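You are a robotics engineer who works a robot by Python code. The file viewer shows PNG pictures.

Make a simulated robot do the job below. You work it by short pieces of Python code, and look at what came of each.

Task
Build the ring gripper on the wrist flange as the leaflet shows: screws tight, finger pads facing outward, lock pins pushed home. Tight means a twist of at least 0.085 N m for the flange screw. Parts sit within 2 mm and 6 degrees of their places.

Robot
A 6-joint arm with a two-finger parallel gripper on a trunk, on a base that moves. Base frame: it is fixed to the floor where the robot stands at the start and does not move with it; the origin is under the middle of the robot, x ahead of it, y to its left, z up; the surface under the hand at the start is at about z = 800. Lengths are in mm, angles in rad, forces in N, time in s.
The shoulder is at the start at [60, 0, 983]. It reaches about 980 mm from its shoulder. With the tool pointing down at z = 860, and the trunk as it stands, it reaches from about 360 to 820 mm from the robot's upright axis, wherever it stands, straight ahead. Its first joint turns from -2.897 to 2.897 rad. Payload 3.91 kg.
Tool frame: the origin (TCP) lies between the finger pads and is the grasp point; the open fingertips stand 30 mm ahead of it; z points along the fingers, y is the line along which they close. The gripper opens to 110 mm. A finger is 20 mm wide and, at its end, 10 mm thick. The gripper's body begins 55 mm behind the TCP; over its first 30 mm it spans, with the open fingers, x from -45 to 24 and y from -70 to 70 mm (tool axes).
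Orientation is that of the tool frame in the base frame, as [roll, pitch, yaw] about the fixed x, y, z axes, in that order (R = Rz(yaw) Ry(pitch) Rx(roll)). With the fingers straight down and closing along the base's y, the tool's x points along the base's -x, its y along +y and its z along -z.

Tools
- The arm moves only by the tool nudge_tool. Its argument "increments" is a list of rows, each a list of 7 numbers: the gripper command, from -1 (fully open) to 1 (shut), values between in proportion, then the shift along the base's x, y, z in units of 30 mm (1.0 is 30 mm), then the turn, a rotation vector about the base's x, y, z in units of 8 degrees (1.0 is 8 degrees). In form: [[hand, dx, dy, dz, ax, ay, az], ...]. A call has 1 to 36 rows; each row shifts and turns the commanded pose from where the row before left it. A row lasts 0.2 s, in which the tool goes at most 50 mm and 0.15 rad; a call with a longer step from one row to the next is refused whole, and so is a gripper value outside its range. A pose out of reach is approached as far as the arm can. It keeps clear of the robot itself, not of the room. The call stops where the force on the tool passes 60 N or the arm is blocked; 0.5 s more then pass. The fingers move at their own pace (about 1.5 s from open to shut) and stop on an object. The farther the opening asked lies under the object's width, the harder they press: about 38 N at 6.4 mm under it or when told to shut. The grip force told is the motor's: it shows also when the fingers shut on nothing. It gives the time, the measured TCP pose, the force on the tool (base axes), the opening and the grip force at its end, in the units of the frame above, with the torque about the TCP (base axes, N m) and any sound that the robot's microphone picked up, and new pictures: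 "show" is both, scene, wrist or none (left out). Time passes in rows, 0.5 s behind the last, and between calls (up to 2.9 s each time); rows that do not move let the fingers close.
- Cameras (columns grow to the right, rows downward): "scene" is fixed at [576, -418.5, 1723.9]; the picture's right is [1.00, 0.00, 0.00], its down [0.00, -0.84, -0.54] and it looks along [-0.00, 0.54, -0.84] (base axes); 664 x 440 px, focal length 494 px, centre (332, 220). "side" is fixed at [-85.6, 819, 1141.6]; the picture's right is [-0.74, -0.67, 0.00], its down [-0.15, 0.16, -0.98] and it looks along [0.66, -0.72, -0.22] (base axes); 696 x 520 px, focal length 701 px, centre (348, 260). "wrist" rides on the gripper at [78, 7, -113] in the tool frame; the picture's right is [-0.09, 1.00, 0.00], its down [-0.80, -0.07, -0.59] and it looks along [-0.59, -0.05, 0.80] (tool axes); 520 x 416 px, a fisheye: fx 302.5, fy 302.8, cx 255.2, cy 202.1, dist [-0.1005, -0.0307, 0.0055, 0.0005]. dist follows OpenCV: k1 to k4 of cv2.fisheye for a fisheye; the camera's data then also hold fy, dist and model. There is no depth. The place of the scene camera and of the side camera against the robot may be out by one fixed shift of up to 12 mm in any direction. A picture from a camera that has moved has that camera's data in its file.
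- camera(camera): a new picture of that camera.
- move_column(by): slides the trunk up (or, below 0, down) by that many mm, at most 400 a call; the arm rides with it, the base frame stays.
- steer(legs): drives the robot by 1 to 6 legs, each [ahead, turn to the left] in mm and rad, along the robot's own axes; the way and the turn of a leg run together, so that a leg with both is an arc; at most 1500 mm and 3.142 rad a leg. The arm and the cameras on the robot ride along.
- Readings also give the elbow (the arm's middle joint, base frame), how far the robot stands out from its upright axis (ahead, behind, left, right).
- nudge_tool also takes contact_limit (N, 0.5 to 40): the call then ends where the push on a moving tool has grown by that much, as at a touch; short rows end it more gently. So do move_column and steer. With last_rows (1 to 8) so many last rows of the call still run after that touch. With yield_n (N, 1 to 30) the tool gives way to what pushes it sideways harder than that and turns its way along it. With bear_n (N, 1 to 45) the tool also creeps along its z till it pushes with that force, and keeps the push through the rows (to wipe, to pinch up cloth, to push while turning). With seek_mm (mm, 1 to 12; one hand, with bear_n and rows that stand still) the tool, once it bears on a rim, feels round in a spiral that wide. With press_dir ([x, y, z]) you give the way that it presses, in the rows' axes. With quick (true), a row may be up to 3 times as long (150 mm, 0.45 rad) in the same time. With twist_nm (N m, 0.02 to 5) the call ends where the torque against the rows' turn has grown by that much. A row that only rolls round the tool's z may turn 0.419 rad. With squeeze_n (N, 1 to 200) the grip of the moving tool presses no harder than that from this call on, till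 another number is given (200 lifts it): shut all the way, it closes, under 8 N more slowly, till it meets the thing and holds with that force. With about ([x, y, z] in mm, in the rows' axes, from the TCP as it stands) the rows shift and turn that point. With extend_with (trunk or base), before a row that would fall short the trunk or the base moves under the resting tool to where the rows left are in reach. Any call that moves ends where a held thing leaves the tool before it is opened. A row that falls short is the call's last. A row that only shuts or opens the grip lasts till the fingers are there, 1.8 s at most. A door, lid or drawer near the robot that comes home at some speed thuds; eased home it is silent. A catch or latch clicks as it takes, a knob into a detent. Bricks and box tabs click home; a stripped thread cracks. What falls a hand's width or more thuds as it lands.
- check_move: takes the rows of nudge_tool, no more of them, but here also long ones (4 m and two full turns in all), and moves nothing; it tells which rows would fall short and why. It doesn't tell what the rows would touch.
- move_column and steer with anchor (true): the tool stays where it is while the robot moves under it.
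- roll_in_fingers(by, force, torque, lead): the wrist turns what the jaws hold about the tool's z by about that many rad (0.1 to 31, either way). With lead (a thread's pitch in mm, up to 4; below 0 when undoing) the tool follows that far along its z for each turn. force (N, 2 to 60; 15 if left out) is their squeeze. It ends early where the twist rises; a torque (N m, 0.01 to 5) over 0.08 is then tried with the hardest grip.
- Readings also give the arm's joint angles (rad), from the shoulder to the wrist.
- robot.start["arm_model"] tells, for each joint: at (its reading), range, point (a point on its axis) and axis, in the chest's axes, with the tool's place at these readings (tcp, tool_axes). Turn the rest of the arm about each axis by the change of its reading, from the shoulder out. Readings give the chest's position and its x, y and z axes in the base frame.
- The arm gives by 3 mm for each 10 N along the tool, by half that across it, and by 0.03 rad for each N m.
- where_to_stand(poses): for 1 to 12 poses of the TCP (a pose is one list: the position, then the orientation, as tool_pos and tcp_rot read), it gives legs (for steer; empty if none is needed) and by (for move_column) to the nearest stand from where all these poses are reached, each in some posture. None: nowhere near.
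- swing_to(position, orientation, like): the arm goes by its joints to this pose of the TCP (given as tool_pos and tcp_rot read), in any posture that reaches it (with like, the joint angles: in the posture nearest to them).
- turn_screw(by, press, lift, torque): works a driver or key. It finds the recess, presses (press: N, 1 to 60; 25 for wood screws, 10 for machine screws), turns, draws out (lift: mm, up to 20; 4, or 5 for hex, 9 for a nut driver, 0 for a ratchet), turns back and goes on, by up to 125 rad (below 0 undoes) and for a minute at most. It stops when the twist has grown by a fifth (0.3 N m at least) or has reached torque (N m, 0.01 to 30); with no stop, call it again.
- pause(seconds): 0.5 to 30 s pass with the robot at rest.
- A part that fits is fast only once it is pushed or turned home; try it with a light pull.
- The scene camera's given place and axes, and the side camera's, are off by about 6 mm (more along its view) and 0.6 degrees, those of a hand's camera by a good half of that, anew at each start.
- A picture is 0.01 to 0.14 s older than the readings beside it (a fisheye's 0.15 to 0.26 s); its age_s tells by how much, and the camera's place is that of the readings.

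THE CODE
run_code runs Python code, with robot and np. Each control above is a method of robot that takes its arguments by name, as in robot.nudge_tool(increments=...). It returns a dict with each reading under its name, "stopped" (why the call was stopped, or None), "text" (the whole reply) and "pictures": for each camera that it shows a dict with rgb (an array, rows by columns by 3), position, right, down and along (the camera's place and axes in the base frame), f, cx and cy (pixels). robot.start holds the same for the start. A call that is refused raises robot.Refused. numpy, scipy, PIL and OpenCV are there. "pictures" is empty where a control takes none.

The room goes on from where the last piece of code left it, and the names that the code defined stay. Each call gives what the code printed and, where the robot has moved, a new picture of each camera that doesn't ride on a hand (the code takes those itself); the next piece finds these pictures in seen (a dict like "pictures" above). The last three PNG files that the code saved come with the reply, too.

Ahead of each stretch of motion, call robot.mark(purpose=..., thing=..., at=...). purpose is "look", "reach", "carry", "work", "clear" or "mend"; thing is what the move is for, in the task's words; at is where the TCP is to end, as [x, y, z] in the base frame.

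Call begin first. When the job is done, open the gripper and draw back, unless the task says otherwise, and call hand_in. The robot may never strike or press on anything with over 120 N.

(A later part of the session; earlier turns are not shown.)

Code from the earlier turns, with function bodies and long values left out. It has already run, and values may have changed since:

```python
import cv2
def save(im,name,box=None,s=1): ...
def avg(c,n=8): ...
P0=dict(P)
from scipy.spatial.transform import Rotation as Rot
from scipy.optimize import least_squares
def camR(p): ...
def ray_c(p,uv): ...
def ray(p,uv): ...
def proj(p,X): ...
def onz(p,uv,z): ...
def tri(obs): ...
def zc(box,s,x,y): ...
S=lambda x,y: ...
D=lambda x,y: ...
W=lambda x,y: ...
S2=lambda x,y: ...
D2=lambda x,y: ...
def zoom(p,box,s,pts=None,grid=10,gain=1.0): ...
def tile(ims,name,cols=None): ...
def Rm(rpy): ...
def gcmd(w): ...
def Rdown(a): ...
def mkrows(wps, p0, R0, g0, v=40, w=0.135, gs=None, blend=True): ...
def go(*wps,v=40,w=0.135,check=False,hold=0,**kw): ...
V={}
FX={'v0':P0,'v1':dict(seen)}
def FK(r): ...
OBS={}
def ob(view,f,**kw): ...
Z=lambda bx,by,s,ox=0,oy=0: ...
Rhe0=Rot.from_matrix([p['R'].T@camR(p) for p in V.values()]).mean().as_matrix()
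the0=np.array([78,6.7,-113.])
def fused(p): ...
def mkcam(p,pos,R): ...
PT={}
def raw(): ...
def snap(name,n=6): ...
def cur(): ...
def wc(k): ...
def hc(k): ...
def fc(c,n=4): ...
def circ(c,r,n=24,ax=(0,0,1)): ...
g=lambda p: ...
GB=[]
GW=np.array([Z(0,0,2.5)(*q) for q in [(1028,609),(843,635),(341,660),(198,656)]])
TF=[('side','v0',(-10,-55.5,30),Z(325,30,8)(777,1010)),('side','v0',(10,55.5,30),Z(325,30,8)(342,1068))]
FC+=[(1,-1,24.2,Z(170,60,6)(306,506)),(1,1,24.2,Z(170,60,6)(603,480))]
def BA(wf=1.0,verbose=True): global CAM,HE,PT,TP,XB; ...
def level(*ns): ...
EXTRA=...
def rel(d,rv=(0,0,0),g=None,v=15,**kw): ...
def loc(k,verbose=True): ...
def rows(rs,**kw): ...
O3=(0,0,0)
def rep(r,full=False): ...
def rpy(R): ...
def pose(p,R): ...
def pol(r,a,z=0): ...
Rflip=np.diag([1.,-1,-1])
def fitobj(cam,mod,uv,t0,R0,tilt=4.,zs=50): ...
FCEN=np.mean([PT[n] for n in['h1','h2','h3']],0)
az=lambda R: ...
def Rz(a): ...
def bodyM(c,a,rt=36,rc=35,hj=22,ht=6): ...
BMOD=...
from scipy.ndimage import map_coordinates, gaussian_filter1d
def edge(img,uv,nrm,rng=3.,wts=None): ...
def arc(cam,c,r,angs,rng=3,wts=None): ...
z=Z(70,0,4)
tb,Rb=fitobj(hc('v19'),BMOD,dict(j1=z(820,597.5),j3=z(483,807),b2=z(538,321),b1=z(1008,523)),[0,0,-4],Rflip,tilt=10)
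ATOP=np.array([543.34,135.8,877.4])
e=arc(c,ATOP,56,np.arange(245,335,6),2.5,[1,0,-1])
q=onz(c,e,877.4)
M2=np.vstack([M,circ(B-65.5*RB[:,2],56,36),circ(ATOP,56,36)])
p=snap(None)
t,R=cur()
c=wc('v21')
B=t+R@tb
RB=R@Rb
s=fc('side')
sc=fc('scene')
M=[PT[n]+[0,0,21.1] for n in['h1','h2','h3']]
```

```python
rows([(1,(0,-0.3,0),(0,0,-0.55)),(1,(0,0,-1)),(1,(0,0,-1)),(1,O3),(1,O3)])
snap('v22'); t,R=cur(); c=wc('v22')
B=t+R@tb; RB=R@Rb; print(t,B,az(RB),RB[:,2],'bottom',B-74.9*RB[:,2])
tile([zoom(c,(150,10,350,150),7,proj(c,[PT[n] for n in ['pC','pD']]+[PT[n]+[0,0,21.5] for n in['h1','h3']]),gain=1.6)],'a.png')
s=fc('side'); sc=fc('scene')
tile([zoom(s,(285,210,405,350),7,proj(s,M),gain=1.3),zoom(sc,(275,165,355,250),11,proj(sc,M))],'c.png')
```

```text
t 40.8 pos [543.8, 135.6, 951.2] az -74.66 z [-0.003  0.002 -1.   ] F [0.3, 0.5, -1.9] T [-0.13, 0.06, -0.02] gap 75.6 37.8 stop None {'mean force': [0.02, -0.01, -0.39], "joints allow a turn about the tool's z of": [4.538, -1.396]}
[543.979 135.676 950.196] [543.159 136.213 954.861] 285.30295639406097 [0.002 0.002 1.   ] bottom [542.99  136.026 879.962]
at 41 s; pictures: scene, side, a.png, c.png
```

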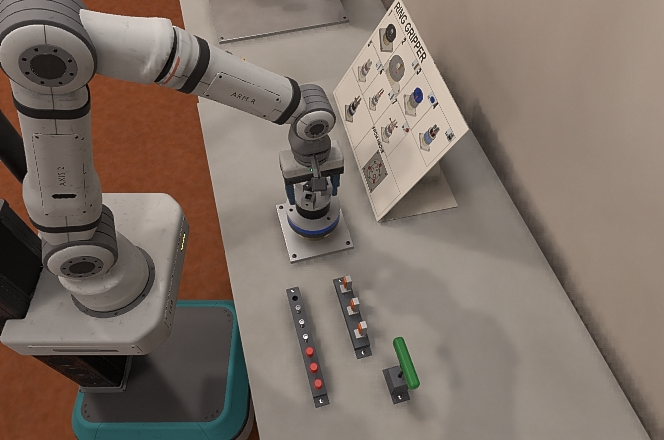

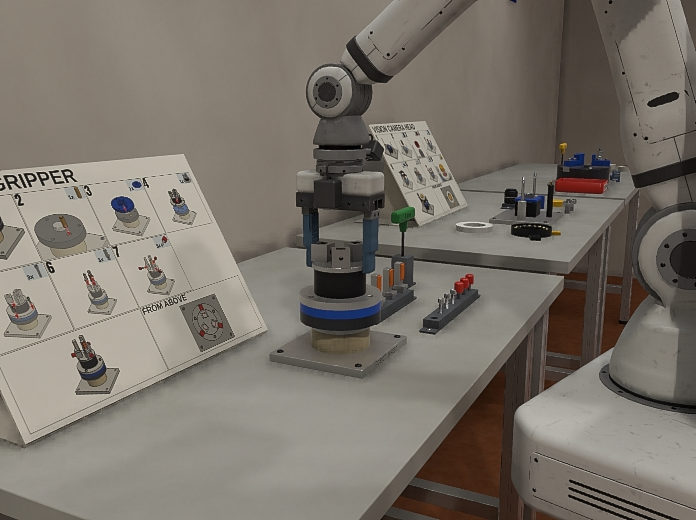

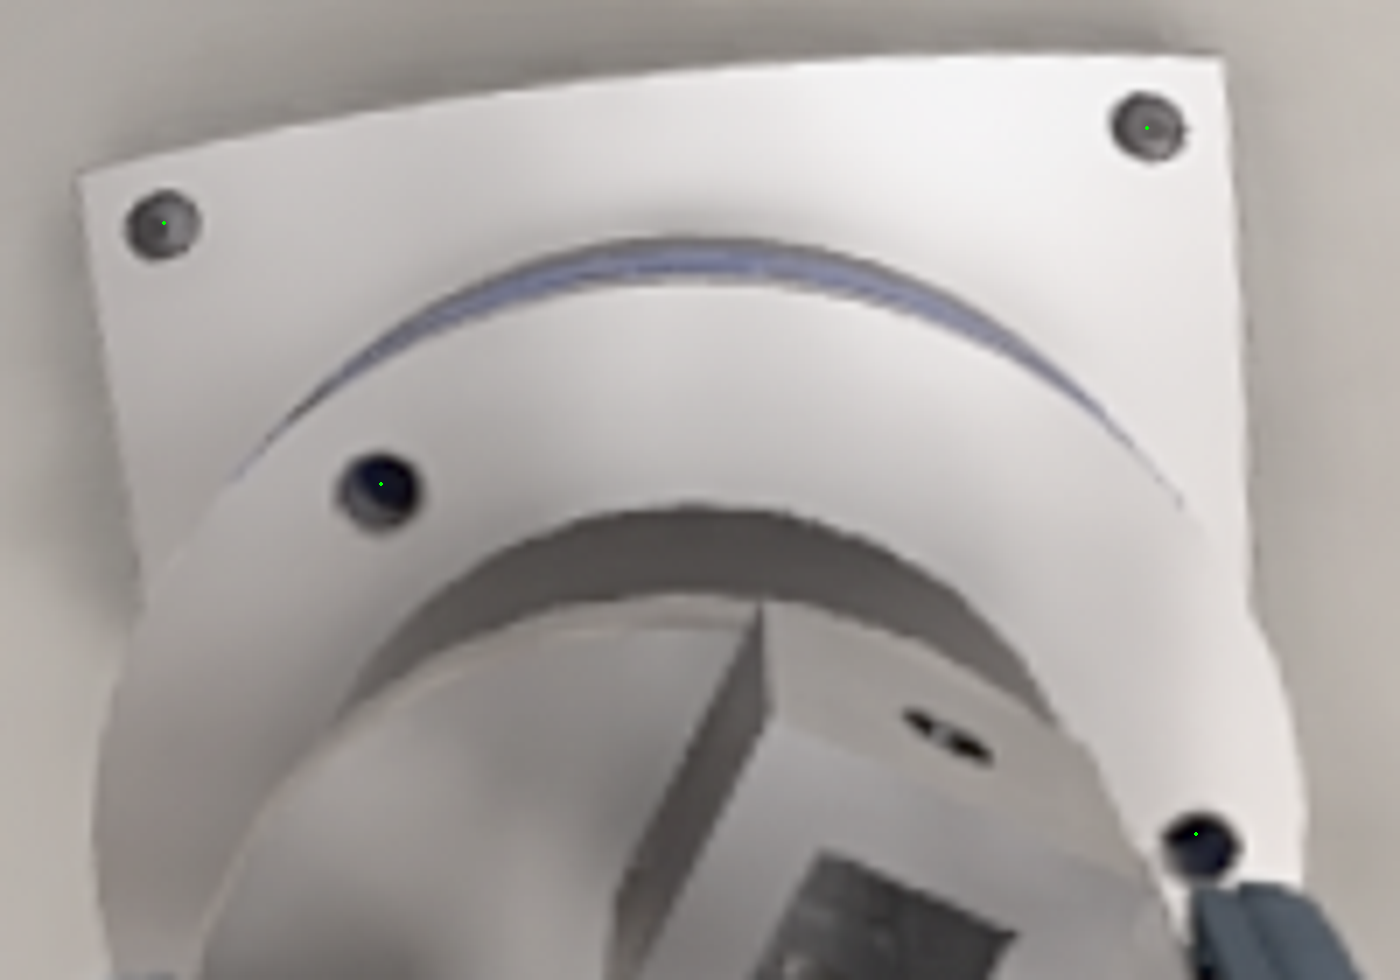

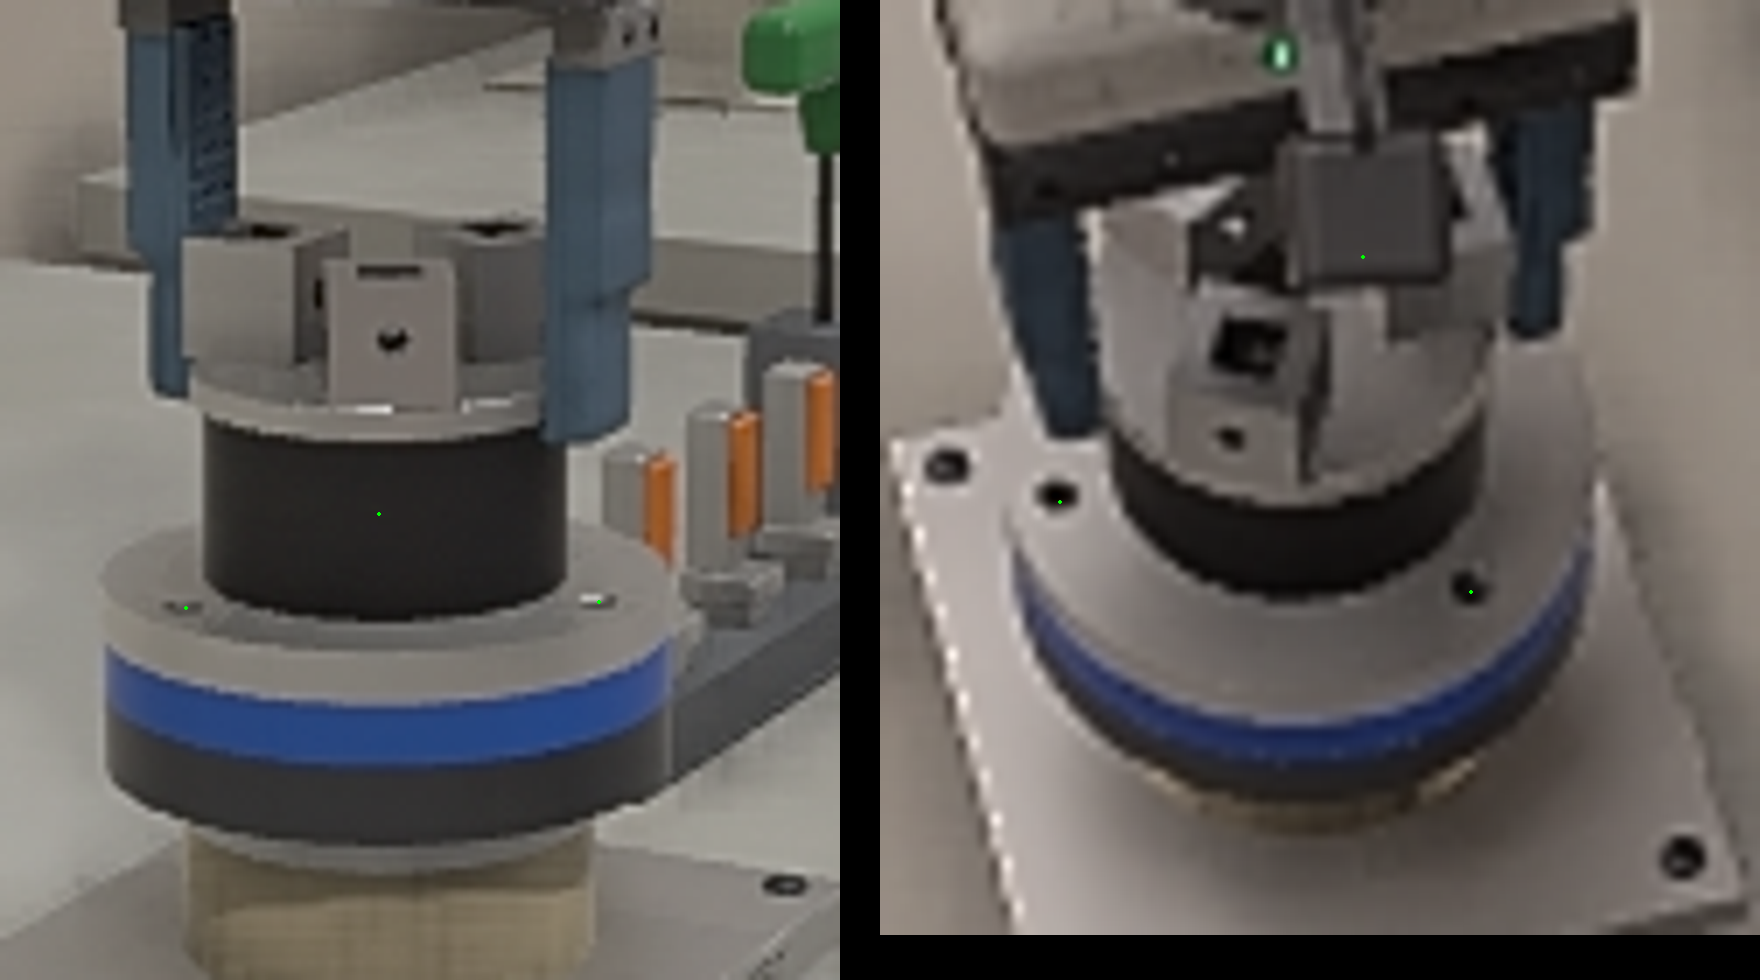

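```python
z=Z(150,10,7); ob('v22',z,pD=(163,225),pC=(1148,126)); loc('v22'); c=CAM['v22']
zs=Z(285,210,7); zn=Z(275,165,11,880)
def fitw(mod,obs,t0,a0):
    def res(x):
        return np.concatenate([(proj(cam,x[:3]+Rz(x[3])@(mod[n] if isinstance(n,str) else n))[0]-uv) for cam,n,uv in obs])
    s_=least_squares(res,np.r_[t0,a0]); print('fit',s_.x,'res',s_.fun.round(2)); return s_.x
z4=Z(70,0,4)
x=fitw(BMOD,[(c,'b2',z(380,492)),(c,'b1',z(1203,846)),(c,'j1',z4(819.5,597.5)),(c,'j3',z4(483,807)),(s,'b1',zs(597,601)),(s,'b3',zs(183,607)),(s,'j2',zs(391,270)),(s,'j1',zs(497,227)),(s,'j3',zs(268,231)),(sc,'b1',zn(1057,495)),(sc,'b2',zn(1470,588)),(sc,'j1',zn(1248,346))],B,285.3)
print(x[:3]-FCEN)
```

```text
v22 corr [ 0.162  0.064 -0.352  0.389  0.148 -3.207] true [544.141 135.74  949.844] az -74.88 z [-0.003  0.003 -1.   ] res [0.1  0.09]
fit [543.218 136.807 953.379 285.126] res [ 0.15  0.42 -0.56  0.2  -0.2  -0.21  0.73 -0.4  -0.11 -0.44  0.03 -0.5  -0.17 -0.18 -0.12  0.01  0.02 -0.24  0.15 -0.14 -0.01 -0.18 -0.04  0.2 ]
[-0.184  0.902 87.631]
at 41 s; pictures: none, as the robot has not moved
```

```python
rows([(1,(0.25,-1.2,0.3),(0,0,0.1)),(1,O3),(1,O3)])
snap('v23'); t,R=cur(); c=wc('v23'); print(t)
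tile([zoom(c,(150,10,350,150),7,proj(c,[PT[n] for n in ['pC','pD']]+[PT[n]+[0,0,22] for n in['h1','h3']]),gain=1.6)],'a.png')
s=fc('side'); sc=fc('scene');M=[PT[n]+[0,0,22] for n in['h1','h2','h3']]
tile([zoom(s,(285,210,405,350),7,proj(s,M),gain=1.3),zoom(sc,(275,165,355,250),11,proj(sc,M))],'c.png')
c=CAM['v4']; p=PT['s1']; M=np.vstack([circ(p,4.1,16),circ(p-[0,0,5.5],4.1,16),circ(p-[0,0,22],2.35,12)])
tile([zoom(c,(235,185,277,235),18,proj(c,M),gain=1.3),zoom(CAM['side'],(425,280,470,325),20,proj(CAM['side'],M))],'b.png')
```

```text
t 41.5 pos [544.7, 134.5, 950.2] az -74.66 z [-0.003  0.002 -1.   ] F [-1.2, 0.7, 1.7] T [-0.04, -0.1, -0.05] gap 75.6 37.8 stop None {'mean force': [-0.4, 1.73, 0.74], "joints allow a turn about the tool's z of": [4.538, -1.396]}
[544.428 134.625 949.916]
at 42 s; pictures: scene, side, a.png, c.png, b.png
```

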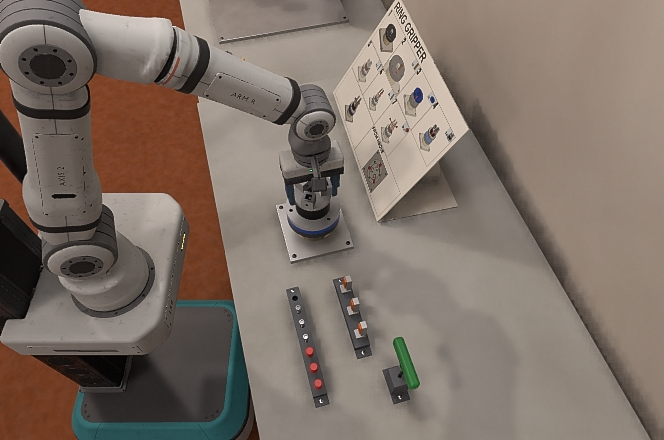

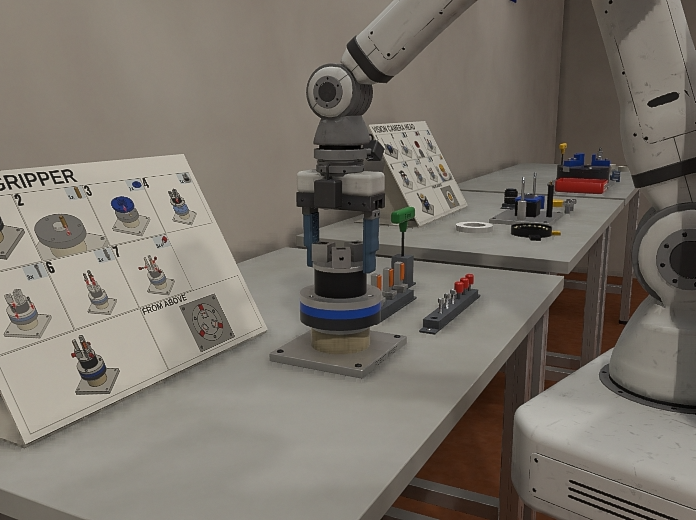

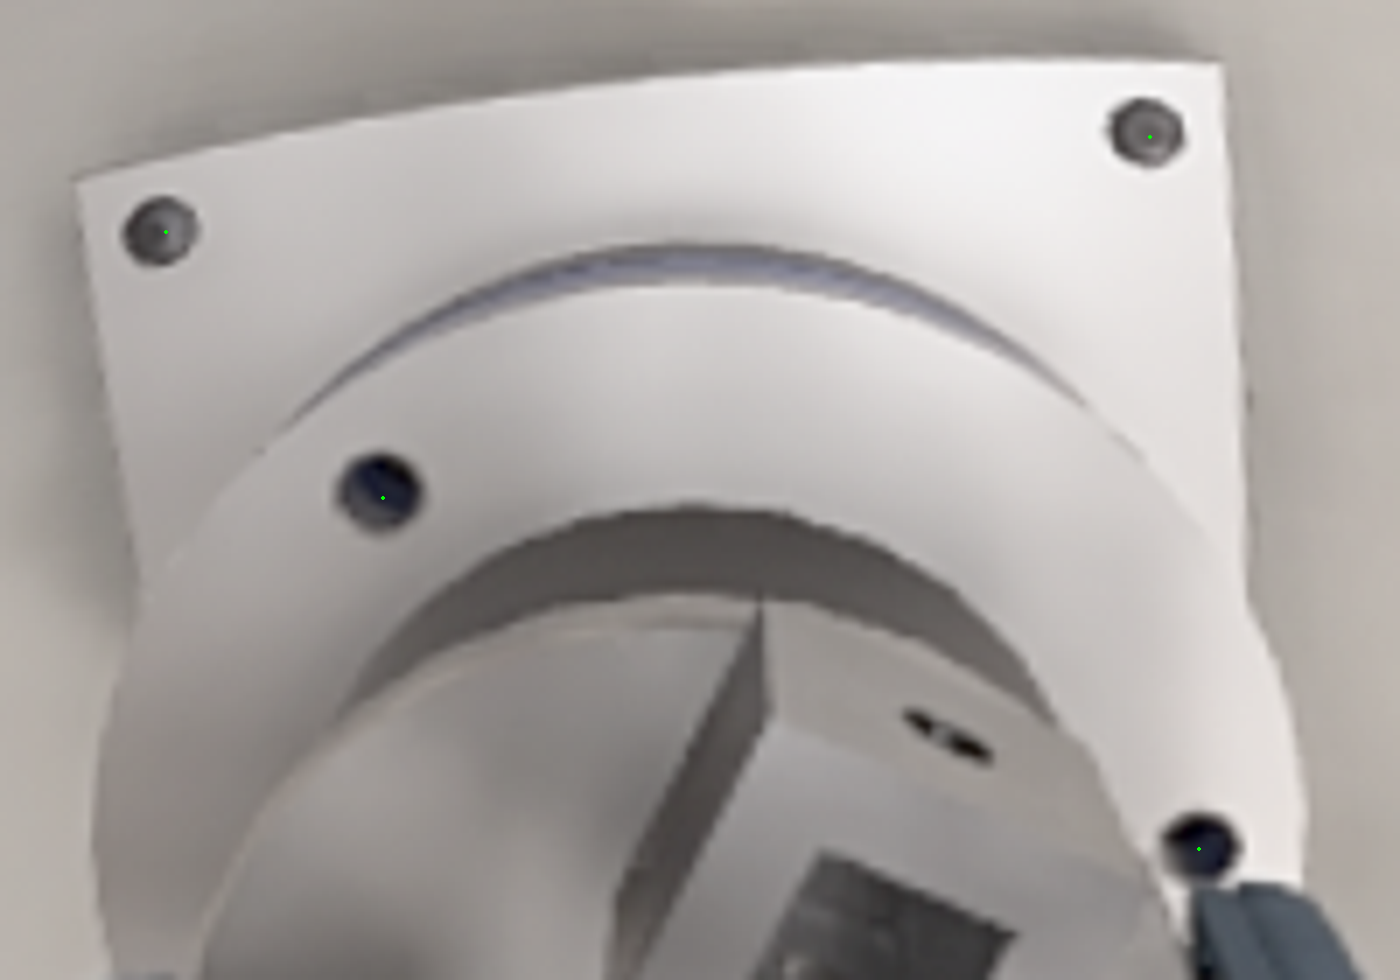

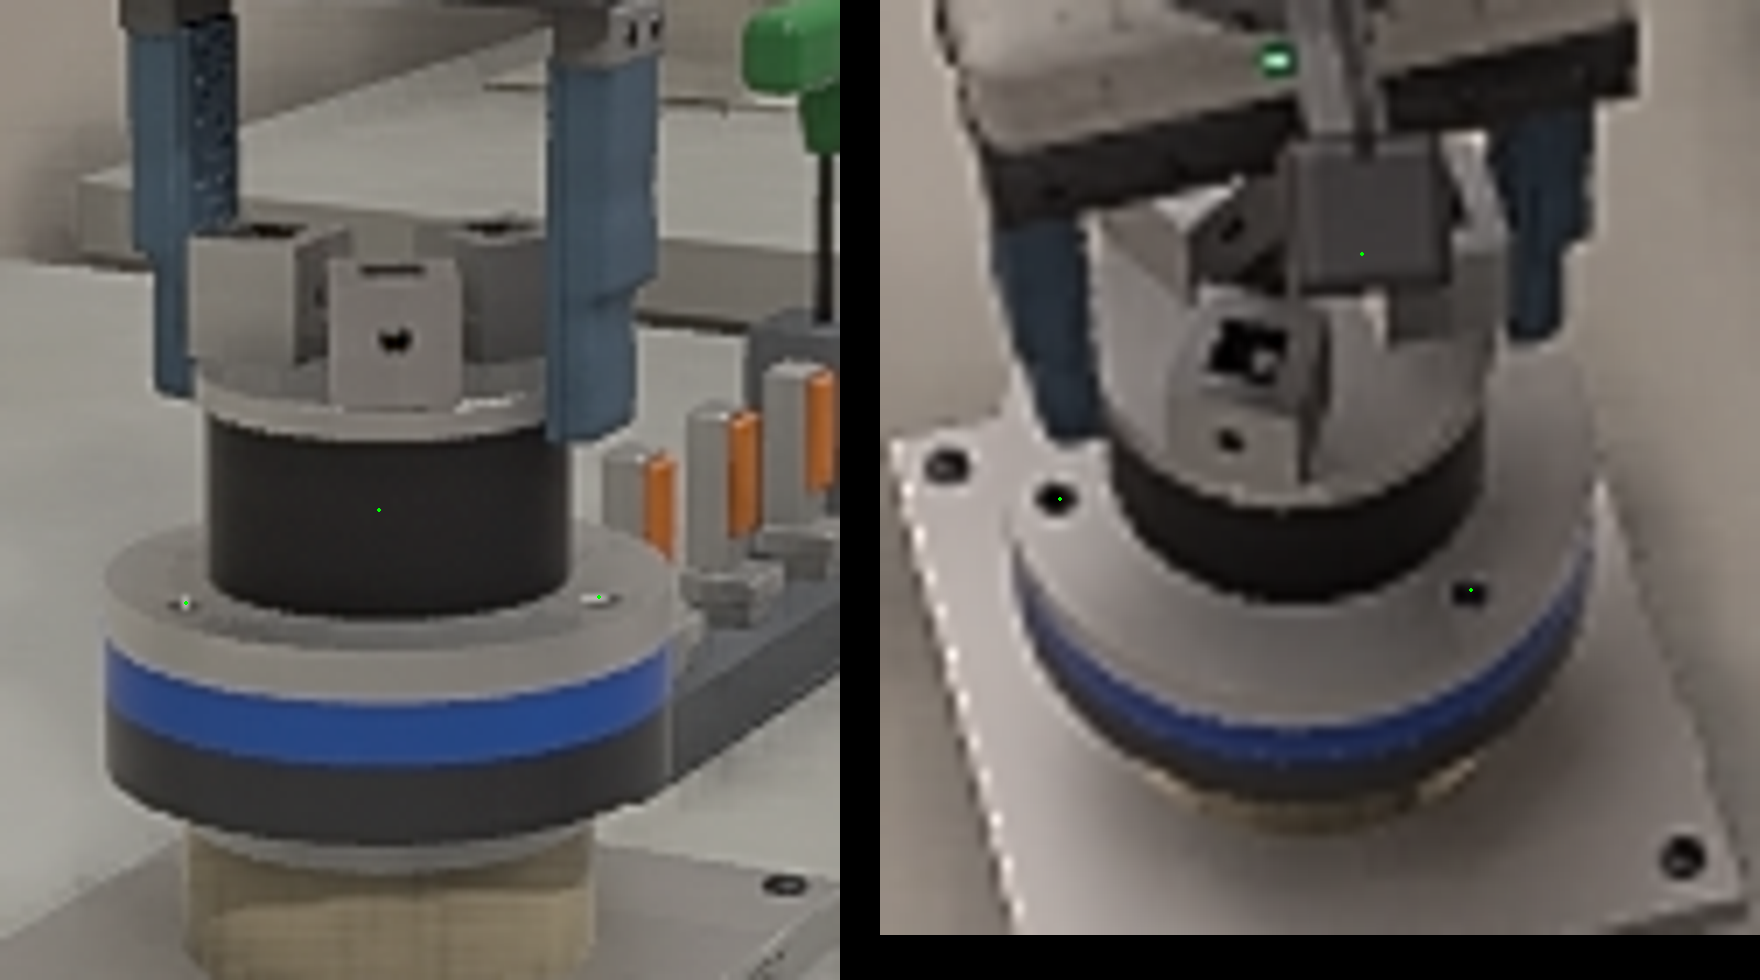

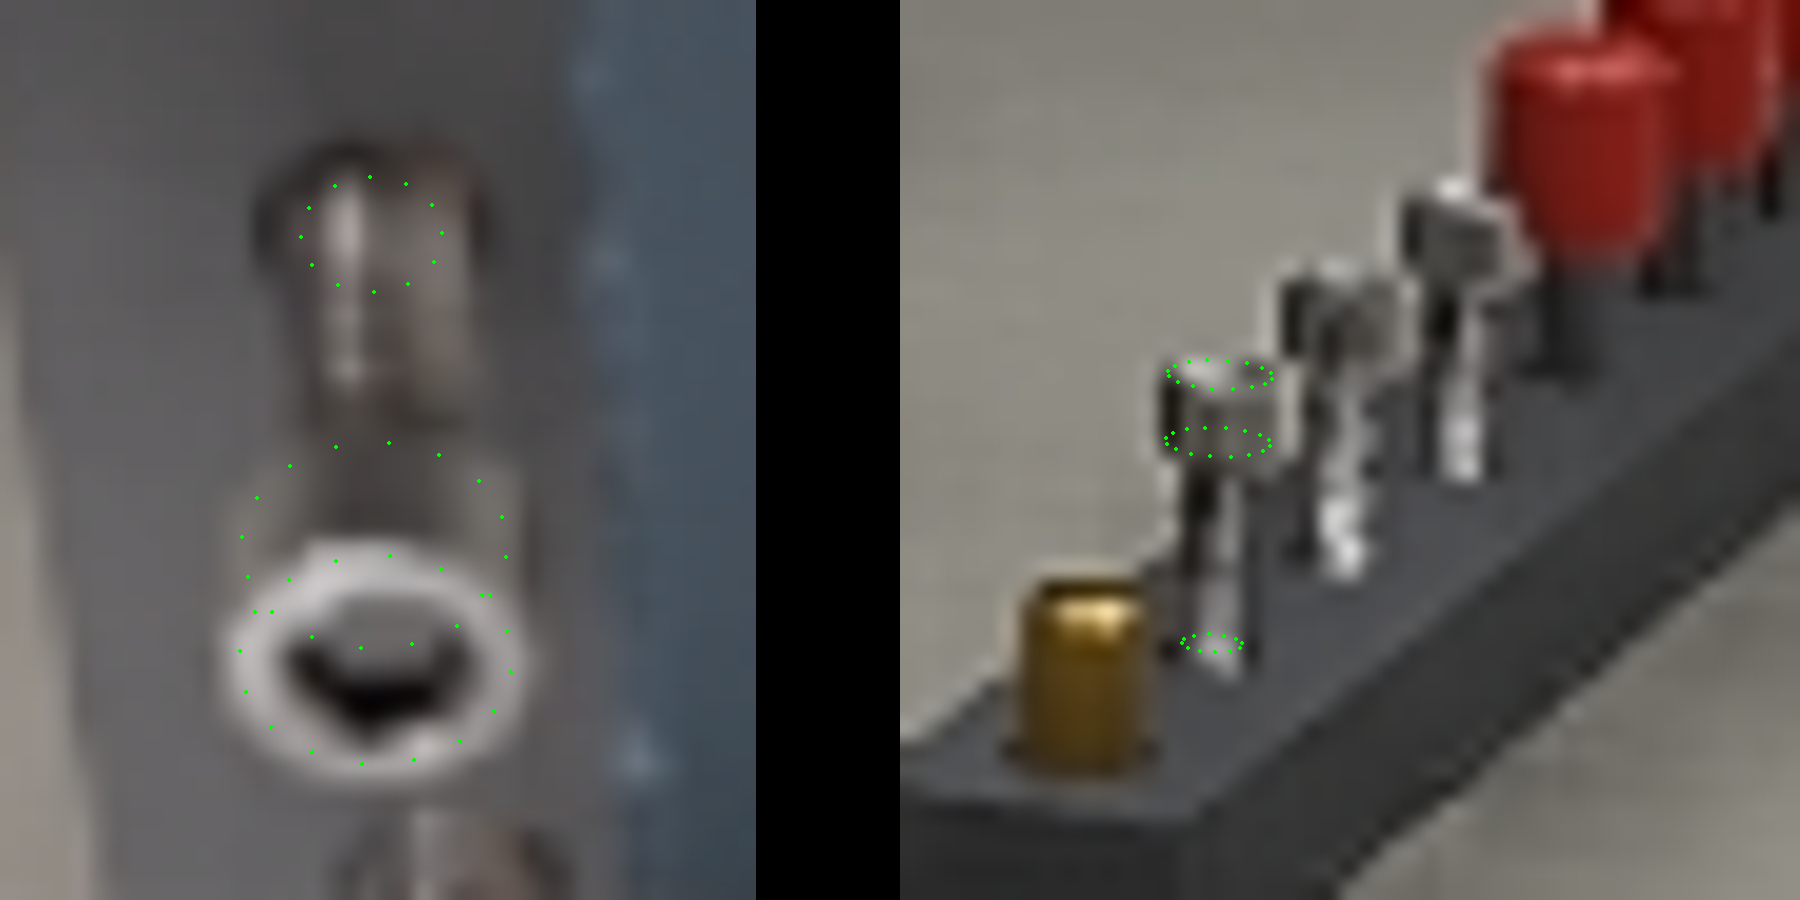

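```python
SCR=[PT['s1'],np.array([524.6,-95.9,839.2]),np.array([532.6,-124.9,839.2])]
Rp=Rdown(285.4); tg=SCR[0]-Rp@[-4.5,0,21.5]
robot.mark(purpose='clear',thing='gripper body',at=[544,132,995])
rows([(gcmd(92),O3)])
t,R=cur()
go((t+[0,0,48],None,gcmd(92)),([540,90,1000],None,gcmd(60)),([522,-10,935],None,gcmd(22)),(tg+[0,6,30],Rp),(tg+[0,0,15],Rp),check=True)
robot.mark(purpose='reach',thing='flange screw 1',at=list(tg))
go((t+[0,0,48],None,gcmd(92)),([540,90,1000],None,gcmd(60)),([522,-10,935],None,gcmd(22)),(tg+[0,6,30],Rp),(tg+[0,0,15],Rp),hold=3)
snap('v24'); t,R=cur(); print(t,tg); c=wc('v24')
tile([zoom(c,(60,0,340,245),5,proj(c,SCR+[PT['r1'],PT['r2']]),gain=1.3)],'a.png')
```

```text
t 43.1 pos [544.8, 134.5, 950.0] az -74.66 z [-0.005  0.002 -1.   ] F [-0.4, -0.3, 0.1] T [0.02, 0.0, -0.02] gap 92.4 0.0 stop None {'mean force': [-0.14, 0.11, -0.79], "joints allow a turn about the tool's z of": [4.538, -1.396]}
9 every row is in reach
t 45.7 pos [517.4, -72.9, 872.2] az -74.77 z [-0.003  0.    -1.   ] F [0.4, -0.1, -0.4] T [0.0, 0.01, 0.0] gap 21.9 0.0 stop None {'mean force': [-0.22, 0.4, -0.45], "joints allow a turn about the tool's z of": [5.061, -0.873]}
[516.881 -72.261 871.927] [517.697 -71.077 860.868]
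at 46 s; pictures: scene, side, a.png
```

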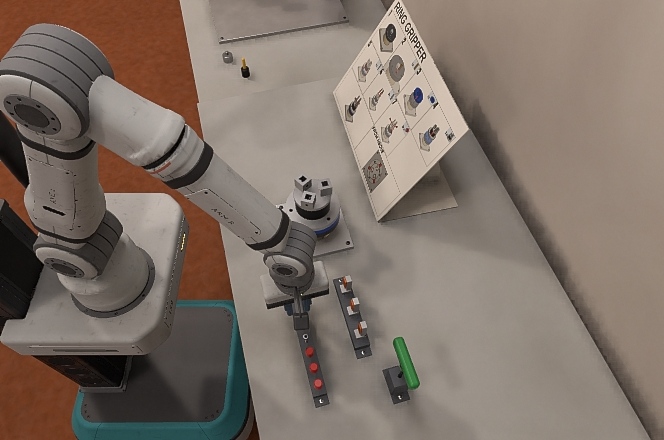

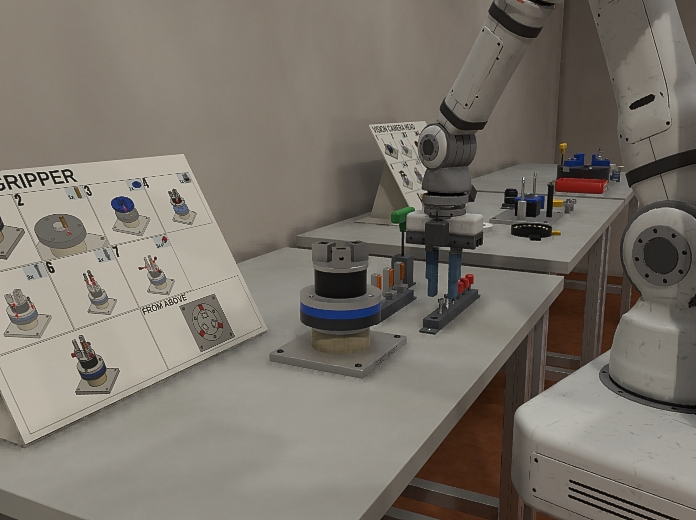

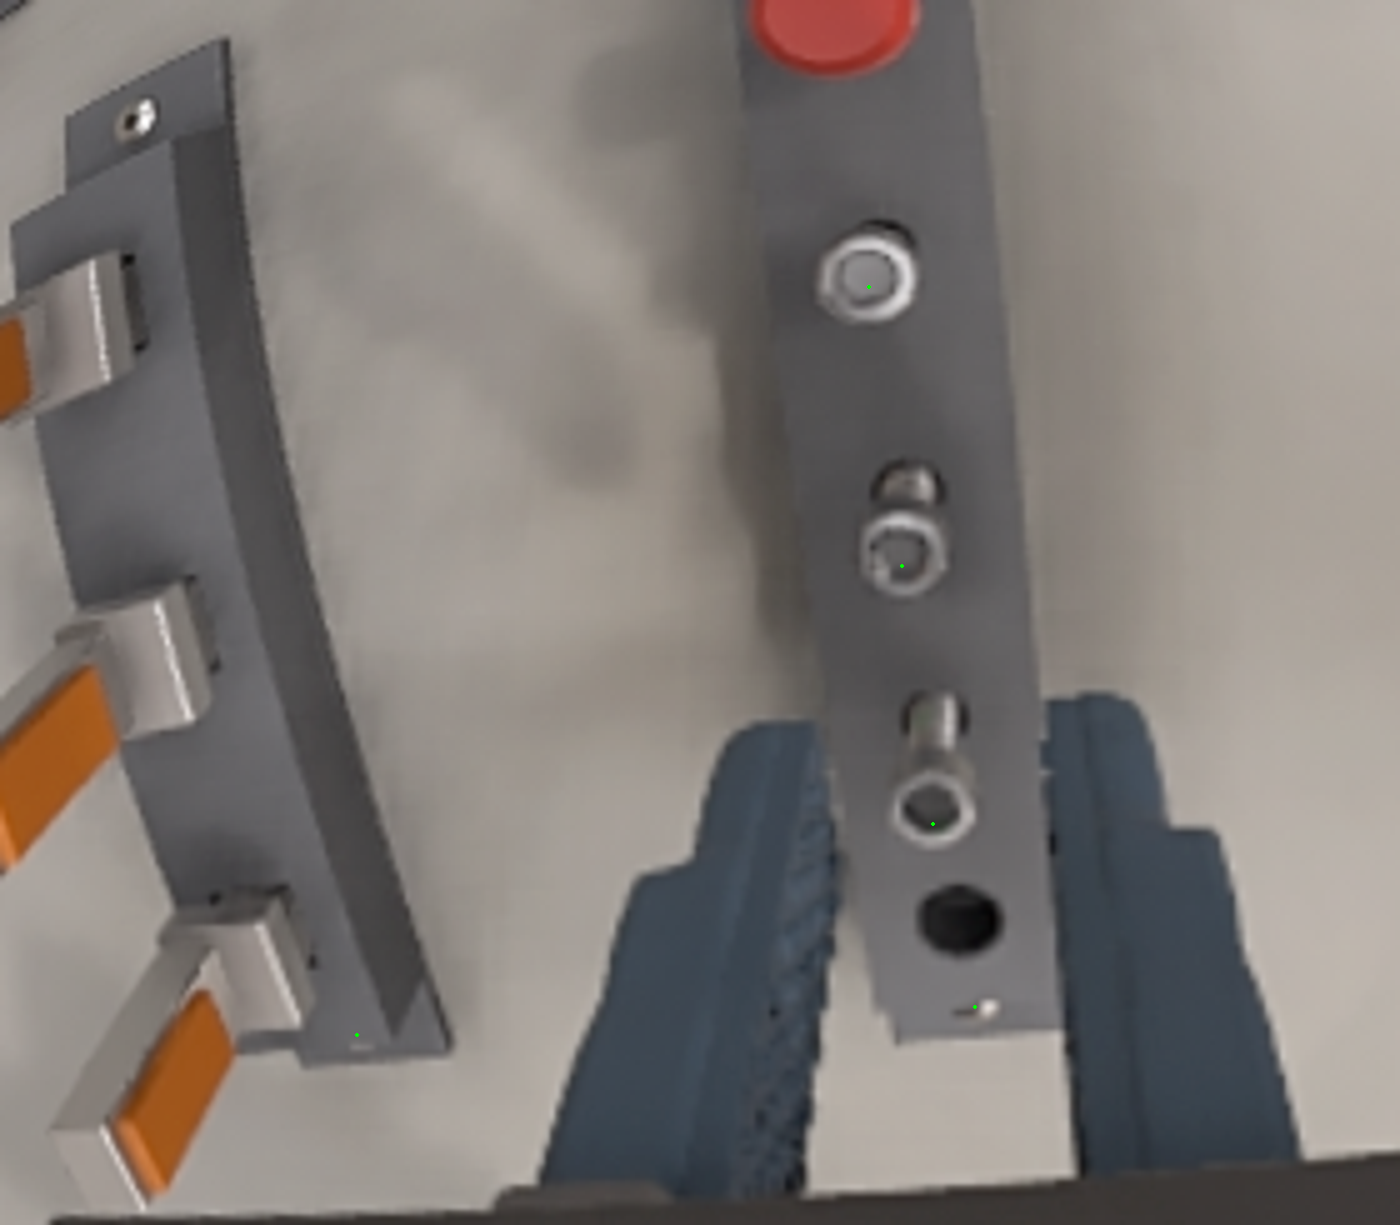

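```python
z=Z(60,0,5); ob('v24',z,s1=(934,808),s2=(904,553),s3=(867,278),r3=(136,119))
ob('scene',S2,s2=(256,432),s3=(283,536),r3=(687,651),r4=(395,987)); ob('side',D2,s2=(777,793),s3=(826,760))
ob('v23',Z(150,10,7),pD=(161,231),pC=(1147,132))
z=Z(110,20,5); ob('v16',z,j1=(786.5,459),j3=(467.5,669.5),j2=(812,804.5),b2=(518,238),b1=(992,444))
SET={'v0','v5','v15','v20','v22','v23','v24'}
import inspect
def BA(wf=1.0,verbose=True):
    global CAM,HE,TP,PT,XB
    names=[k for k in OBS if len(OBS[k])>=2]
    views=[k for k in V if any(k in OBS[n] for n in names)]
    fu={k:fused(V[k]) for k in views}; N0=24
    R00={}
    for c in['scene','side']:
        U,_,Vt=np.linalg.svd(camR(P0[c])); R00[c]=U@Vt
    def unpack(x):
        th=the0+x[:3]; Rh=Rot.from_rotvec(x[3:6]/1000).as_matrix()@Rhe0
        C={};T={};i=8
        for c in['scene','side']:
            C[c]=mkcam(P0[c],P0[c]['position']+x[i:i+3],Rot.from_rotvec(x[i+3:i+6]/1000).as_matrix()@R00[c]); i+=6
        i=N0
        for k in views:
            t=fu[k][0]+x[i:i+3];R=Rot.from_rotvec(x[i+3:i+6]/1000).as_matrix()@fu[k][1]; i+=6
            T[k]=(t,R); C[k]=mkcam(V[k],t+R@th,R@Rh)
        return (th,Rh),C,T,dict(zip(names,x[i:].reshape(-1,3)))
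    per={c:[n for n in names if c in OBS[n]] for c in ['scene','side']+views}
    uvs={c:np.array([OBS[n][c] for n in per[c]]) for c in per}
    def res(x):
        he,C,T,X=unpack(x); r=[x[:3]/4,x[3:6]/6,[x[6]/.7,(x[7]-1)/.5,x[20]/1,x[21]/10,x[22]/10,x[23]/10]]
        for i in(8,14): r+=[x[i:i+3]/10,x[i+3:i+6]/10]
        for j,k in enumerate(views):
            i=N0+6*j; a,b=(.45,1.3) if k in SET else (1.7,4); r+=[x[i:i+3]/a,x[i+3:i+6]/b]
        for c in C: r.append(((proj(C[c],[X[n] for n in per[c]])-uvs[c])/.25).ravel())
        h=mkcam(V['v0'],*he)
        r.append(((proj(h,[[a*(10+x[6]),b*(g_/2+x[7]),30] for a,b,g_,_ in FC])-np.array([f[3] for f in FC]))/.5*wf).ravel())
        B=np.array([[24+x[20],y,-65+x[21]] for y in(48+x[22],26+x[23],-26-x[23],-48-x[22])])
        r.append(((proj(h,B)-GW)/.5).ravel())
        for c,k,uv in GB: r.append(((proj(C[c],T[k][0]+B@T[k][1].T)-uv)/(.3 if k in SET else 1.5)).ravel())
        for c,k,q,uv in TF: r.append((proj(C[c],T[k][0]+T[k][1]@np.array(q))[0]-uv)/.7)
        for e in EXTRA: r.append(np.atleast_1d(e(X)))
        return np.concatenate(r)
    cams={k:wc(k) for k in views}; cams.update(scene=CAM['scene'],side=CAM['side'])
    x0=np.r_[XB[:N0],np.zeros(6*len(views)),np.concatenate([PT[n] if n in PT else tri([(cams[c],uv) for c,uv in OBS[n].items()])[0] for n in names])]
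    s=least_squares(res,x0,loss='soft_l1',f_scale=2,max_nfev=15,x_scale='jac')
    HE,CAM,TP,PT=unpack(s.x); sd=np.sqrt(np.diag(np.linalg.inv(s.jac.T@s.jac))); XB=s.x
    print('cost',s.cost,len(s.fun)-len(x0),'he',s.x[:8],s.x[20:24],'sd',sd[:8])
    if verbose:
        print('fixed',s.x[8:14],s.x[14:20])
        for j,k in enumerate(views):
            if verbose is True or j>len(views)-5: print(k,s.x[N0+6*j:N0+6+6*j],TP[k][0])
        for n in names:
            if verbose is True or n in verbose: print(n,PT[n].round(2),{c:round(float(np.linalg.norm(proj(CAM[c],PT[n])[0]-uv)),1) for c,uv in OBS[n].items()})
EXTRA+=[level('s1','s2','s3'),level('r2','r3')]
BA()
t,R=TP['v24']; print(R.T@(PT['s1']-t))
```

```text
cost 69.02537365819457 258 he [-2.644  3.367  1.571 -4.906 -5.32   0.142 -0.424  0.912] [-0.948  1.291 -2.013 -0.825] sd [0.335 0.165 0.378 0.87  1.509 1.284 0.11  0.14 ]
fixed [ -2.554 -16.148   7.36   -6.037  -9.455  -7.484] [-4.323 -3.836  0.924  2.162  1.276  1.274]
v0 [ 0.864 -0.556 -0.204 -1.453 -1.485  0.84 ] [ 349.083  261.461 1115.203]
v1 [-0.689  1.116  0.63   5.566 -3.533  5.526] [470.502 140.61  999.981]
v2 [0.25  2.097 0.297 3.965 0.865 7.254] [497.018  48.394 955.422]
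v3 [-0.267 -1.058  0.719  0.428  0.855 -2.788] [510.019 -44.331 868.99 ]
v4 [-0.575 -0.308  0.367 -1.44   1.042 -0.851] [507.243 -37.916 853.543]
v5 [-0.161  0.163  0.241  0.129 -0.132 -0.097] [508.842 -36.899 851.514]
v6 [ 0.147  0.237  0.56  -0.895 -1.346  0.775] [534.223 106.645 922.563]
v14 [ 0.586 -0.464 -0.736  1.346 -0.133  1.079] [544.311 135.419 923.944]
v15 [-0.781 -0.328  0.033  0.05   0.663 -0.915] [543.538 135.022 909.581]
v16 [-0.245 -1.677 -0.228 -1.732 -2.182  0.27 ] [367.87  408.963 919.051]
v20 [-0.194  0.315  0.082  0.337  0.229  0.002] [542.113 136.221 965.419]
v22 [ 0.153 -0.081 -0.101 -0.049 -0.16  -0.29 ] [544.132 135.594 950.096]
v23 [-0.24   0.154 -0.12   0.219  0.327 -0.418] [544.187 134.779 949.796]
v24 [ 0.08   0.544  0.295  0.052  0.066 -0.463] [516.961 -71.716 872.222]
pA [470.14 181.59 812.2 ] {'scene': 0.2, 'side': 0.1, 'v0': 0.2, 'v1': 0.2, 'v6': 0.1, 'v14': 0.0, 'v15': 0.1}
pB [583.56 212.85 812.17] {'side': 0.3, 'v0': 0.2, 'v1': 0.1}
pC [503.96  59.   812.21] {'scene': 0.1, 'side': 0.1, 'v1': 0.2, 'v2': 0.2, 'v6': 0.1, 'v14': 0.1, 'v15': 0.2, 'v20': 0.1, 'v22': 0.1, 'v23': 0.1}
h1 [499.48 123.81 865.7 ] {'scene': 0.1, 'side': 0.3, 'v0': 0.4, 'v1': 0.0, 'v2': 0.3, 'v6': 0.1}
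h2 [555.13 180.19 865.68] {'scene': 0.1, 'side': 0.1, 'v0': 0.1, 'v1': 0.3, 'v2': 0.2, 'v6': 0.2}
h3 [576.   103.97 865.73] {'scene': 0.1, 'side': 0.4, 'v0': 0.3, 'v1': 0.1, 'v2': 0.3, 'v6': 0.1}
hd [535.3  104.16 865.69] {'scene': 0.1, 'side': 0.3, 'v0': 0.1, 'v1': 0.2, 'v2': 0.2}
boss [543.62 135.85 872.47] {'scene': 0.1, 'side': 0.2, 'v0': 0.4, 'v1': 0.3, 'v2': 0.4, 'v6': 0.2}
dowel [509.1  -38.9  828.73] {'scene': 0.2, 'side': 0.2, 'v0': 0.6, 'v1': 0.2, 'v2': 0.2, 'v3': 0.1, 'v4': 0.3}
r1 [502.9  -17.59 804.02] {'scene': 0.2, 'side': 0.5, 'v0': 0.0, 'v1': 0.2, 'v2': 0.4, 'v3': 0.2, 'v4': 0.1, 'v5': 0.1}
r2 [600.43   5.1  804.02] {'v1': 0.7, 'scene': 0.4, 'v3': 0.2, 'v4': 0.0, 'v5': 0.1, 'v6': 0.1, 'v14': 0.1, 'v15': 0.4}
pD [617.04  90.1  812.21] {'v2': 0.5, 'scene': 0.1, 'v3': 0.2, 'v14': 0.1, 'v15': 0.2, 'v20': 0.1, 'v22': 0.1, 'v23': 0.1}
s1 [516.77 -67.59 838.93] {'v2': 0.2, 'scene': 0.1, 'side': 0.5, 'v3': 0.1, 'v4': 0.2, 'v5': 0.0, 'v24': 0.1}
a1 [831.95  15.86 812.97] {'v2': 0.1, 'scene': 0.1}
ad [861.01  45.18 812.97] {'v2': 0.1, 'scene': 0.2}
a2 [900.14  57.29 812.97] {'v2': 0.1, 'scene': 0.1}
a3 [901.52 -22.61 812.98] {'v2': 0.2, 'scene': 0.1}
ac [878.16  16.59 822.05] {'v2': 0.1, 'scene': 0.1}
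b1 [322.7  404.7  810.33] {'v0': 0.2, 'scene': 0.3, 'side': 0.1, 'v16': 0.1}
b2 [395.92 374.53 810.34] {'v0': 0.1, 'scene': 0.2, 'v16': 0.0}
j1 [358.32 386.88 875.66] {'v0': 0.3, 'scene': 0.2, 'side': 0.3, 'v16': 0.1}
j2 [352.38 431.34 875.67] {'v0': 0.1, 'scene': 0.0, 'side': 0.2, 'v16': 0.1}
j3 [393.75 414.29 875.63] {'v0': 0.2, 'scene': 0.2, 'side': 0.2, 'v16': 0.1}
s2 [524.7  -96.55 838.93] {'v24': 0.1, 'scene': 0.1, 'side': 0.3}
s3 [ 532.95 -125.23  838.92] {'v24': 0.0, 'scene': 0.1, 'side': 0.2}
r3 [ 641.75 -145.03  804.02] {'v24': 0.1, 'scene': 0.3}
[-3.959 -0.944 33.3  ]
at 46 s; pictures: none, as the robot has not moved
```

```python
FCEN=np.mean([PT[n] for n in['h1','h2','h3']],0)
d=R@(R.T@(PT['s1']-t)-[-4.5,0,21.5])
rows([(gcmd(17),(d[0],d[1],d[2]*.6)),(gcmd(17),(0,0,d[2]*.4)),(gcmd(17),O3),(1,O3)],squeeze_n=28)
snap('v25'); t,R=cur(); print(t)
h=hc('v25')
tile([zoom(h,(200,100,300,220),8,proj(h,circ([-4.5,0,21.5],4.7,12)),gain=1.3)],'a.png')
```

```text
t 47.3 pos [517.6, -72.3, 861.1] az -74.66 z [-0.003  0.    -1.   ] F [0.6, 0.2, -0.9] T [-0.04, 0.01, 0.0] gap 9.2 26.7 stop None {'mean force': [-0.12, 0.13, 0.26], "joints allow a turn about the tool's z of": [5.061, -0.873]}
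[517.393 -72.509 861.039]
at 47 s; pictures: scene, side, a.png
```

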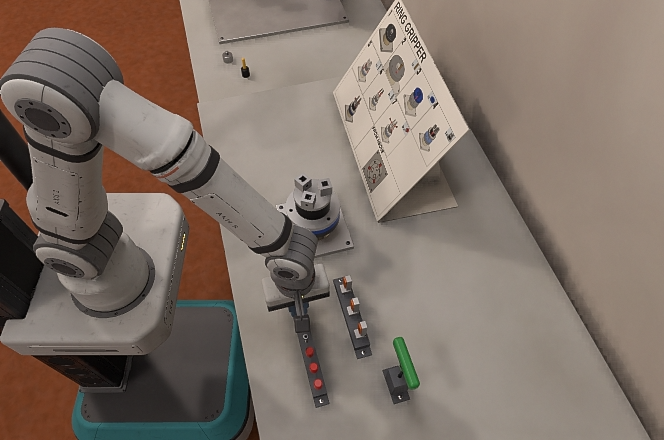

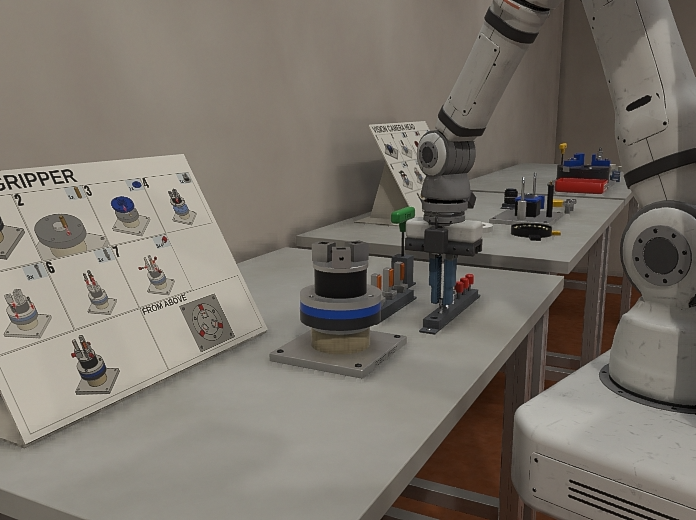

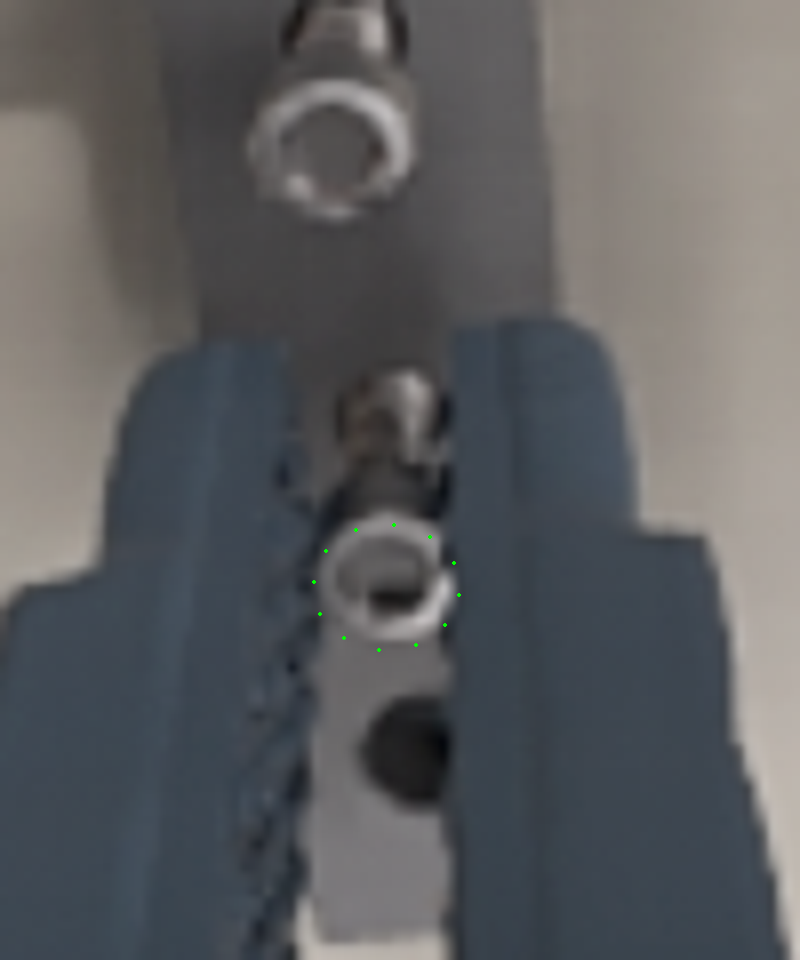

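```python
HZ=887.8
HOLE={315.4:np.r_[PT['h3'][:2],HZ],195.4:np.r_[PT['h1'][:2],HZ],75.4:np.r_[PT['h2'][:2],HZ]}
a=315.4; Rp=Rdown(a); tg=HOLE[a]-Rp@[-4.3,0,59.7]
robot.mark(purpose='carry',thing='flange screw 1',at=list(tg-[0,0,21]))
t,R=cur()
go((t+[0,0,14],None),(t+[0,0,60],None),([565,20,958],Rdown(305)),(tg+pol(28,a,11),Rp),(tg+pol(8,a,7),Rp),(tg+pol(0.5,a,5),Rp),v=32,hold=3)
snap('v26'); t,R=cur(); print(t,tg); c=wc('v26'); h=hc('v26')
def screwM(x=-4.3,z=22): return np.vstack([circ([x,0,z],4.7,12),circ([x,0,z+37.7],2.9,12)])
def showscrew(k,a,x=-4.3,z=22):
    c=wc(k); h=hc(k); t,R=TP[k] if k in TP else fused(V[k]); s=fc('side'); sc=fc('scene'); FX[k]={'side':s,'scene':sc}
    M=np.vstack([t+screwM(x,z)@R.T,HOLE[a]])
    tile([zoom(c,(90,0,410,245),4,proj(c,[PT[n] for n in ['pA','pB','pC','pD','r1','r2']]+list(HOLE.values())),gain=1.2)],'a.png')
    u=proj(s,HOLE[a])[0].astype(int); v=proj(sc,HOLE[a])[0].astype(int); b1=(u[0]-20,u[1]-45,u[0]+20,u[1]+15); b2=(v[0]-15,v[1]-30,v[0]+15,v[1]+15); print([int(i) for i in b1+b2])
    tile([zoom(c,(225,120,275,190),13,proj(c,np.vstack([M,circ(HOLE[a],3.6,12)])),gain=1.2),zoom(s,b1,15,proj(s,M[::3]),gain=1.3),zoom(sc,b2,20,proj(sc,M[::3]))],'b.png')
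showscrew('v26',a)
```

```text
t 50.0 pos [578.0, 103.2, 951.6] az -44.35 z [ 0.007  0.001 -1.   ] F [0.1, -0.4, -0.9] T [-0.02, 0.04, -0.01] gap 9.2 26.9 stop None {'mean force': [-0.09, 0.22, 0.03], "joints allow a turn about the tool's z of": [5.061, -0.873]}
[578.149 102.113 952.105] [579.059 100.948 947.5  ]
[318, 237, 358, 297, 313, 188, 343, 233]
at 50 s; pictures: scene, side, a.png, b.png
```

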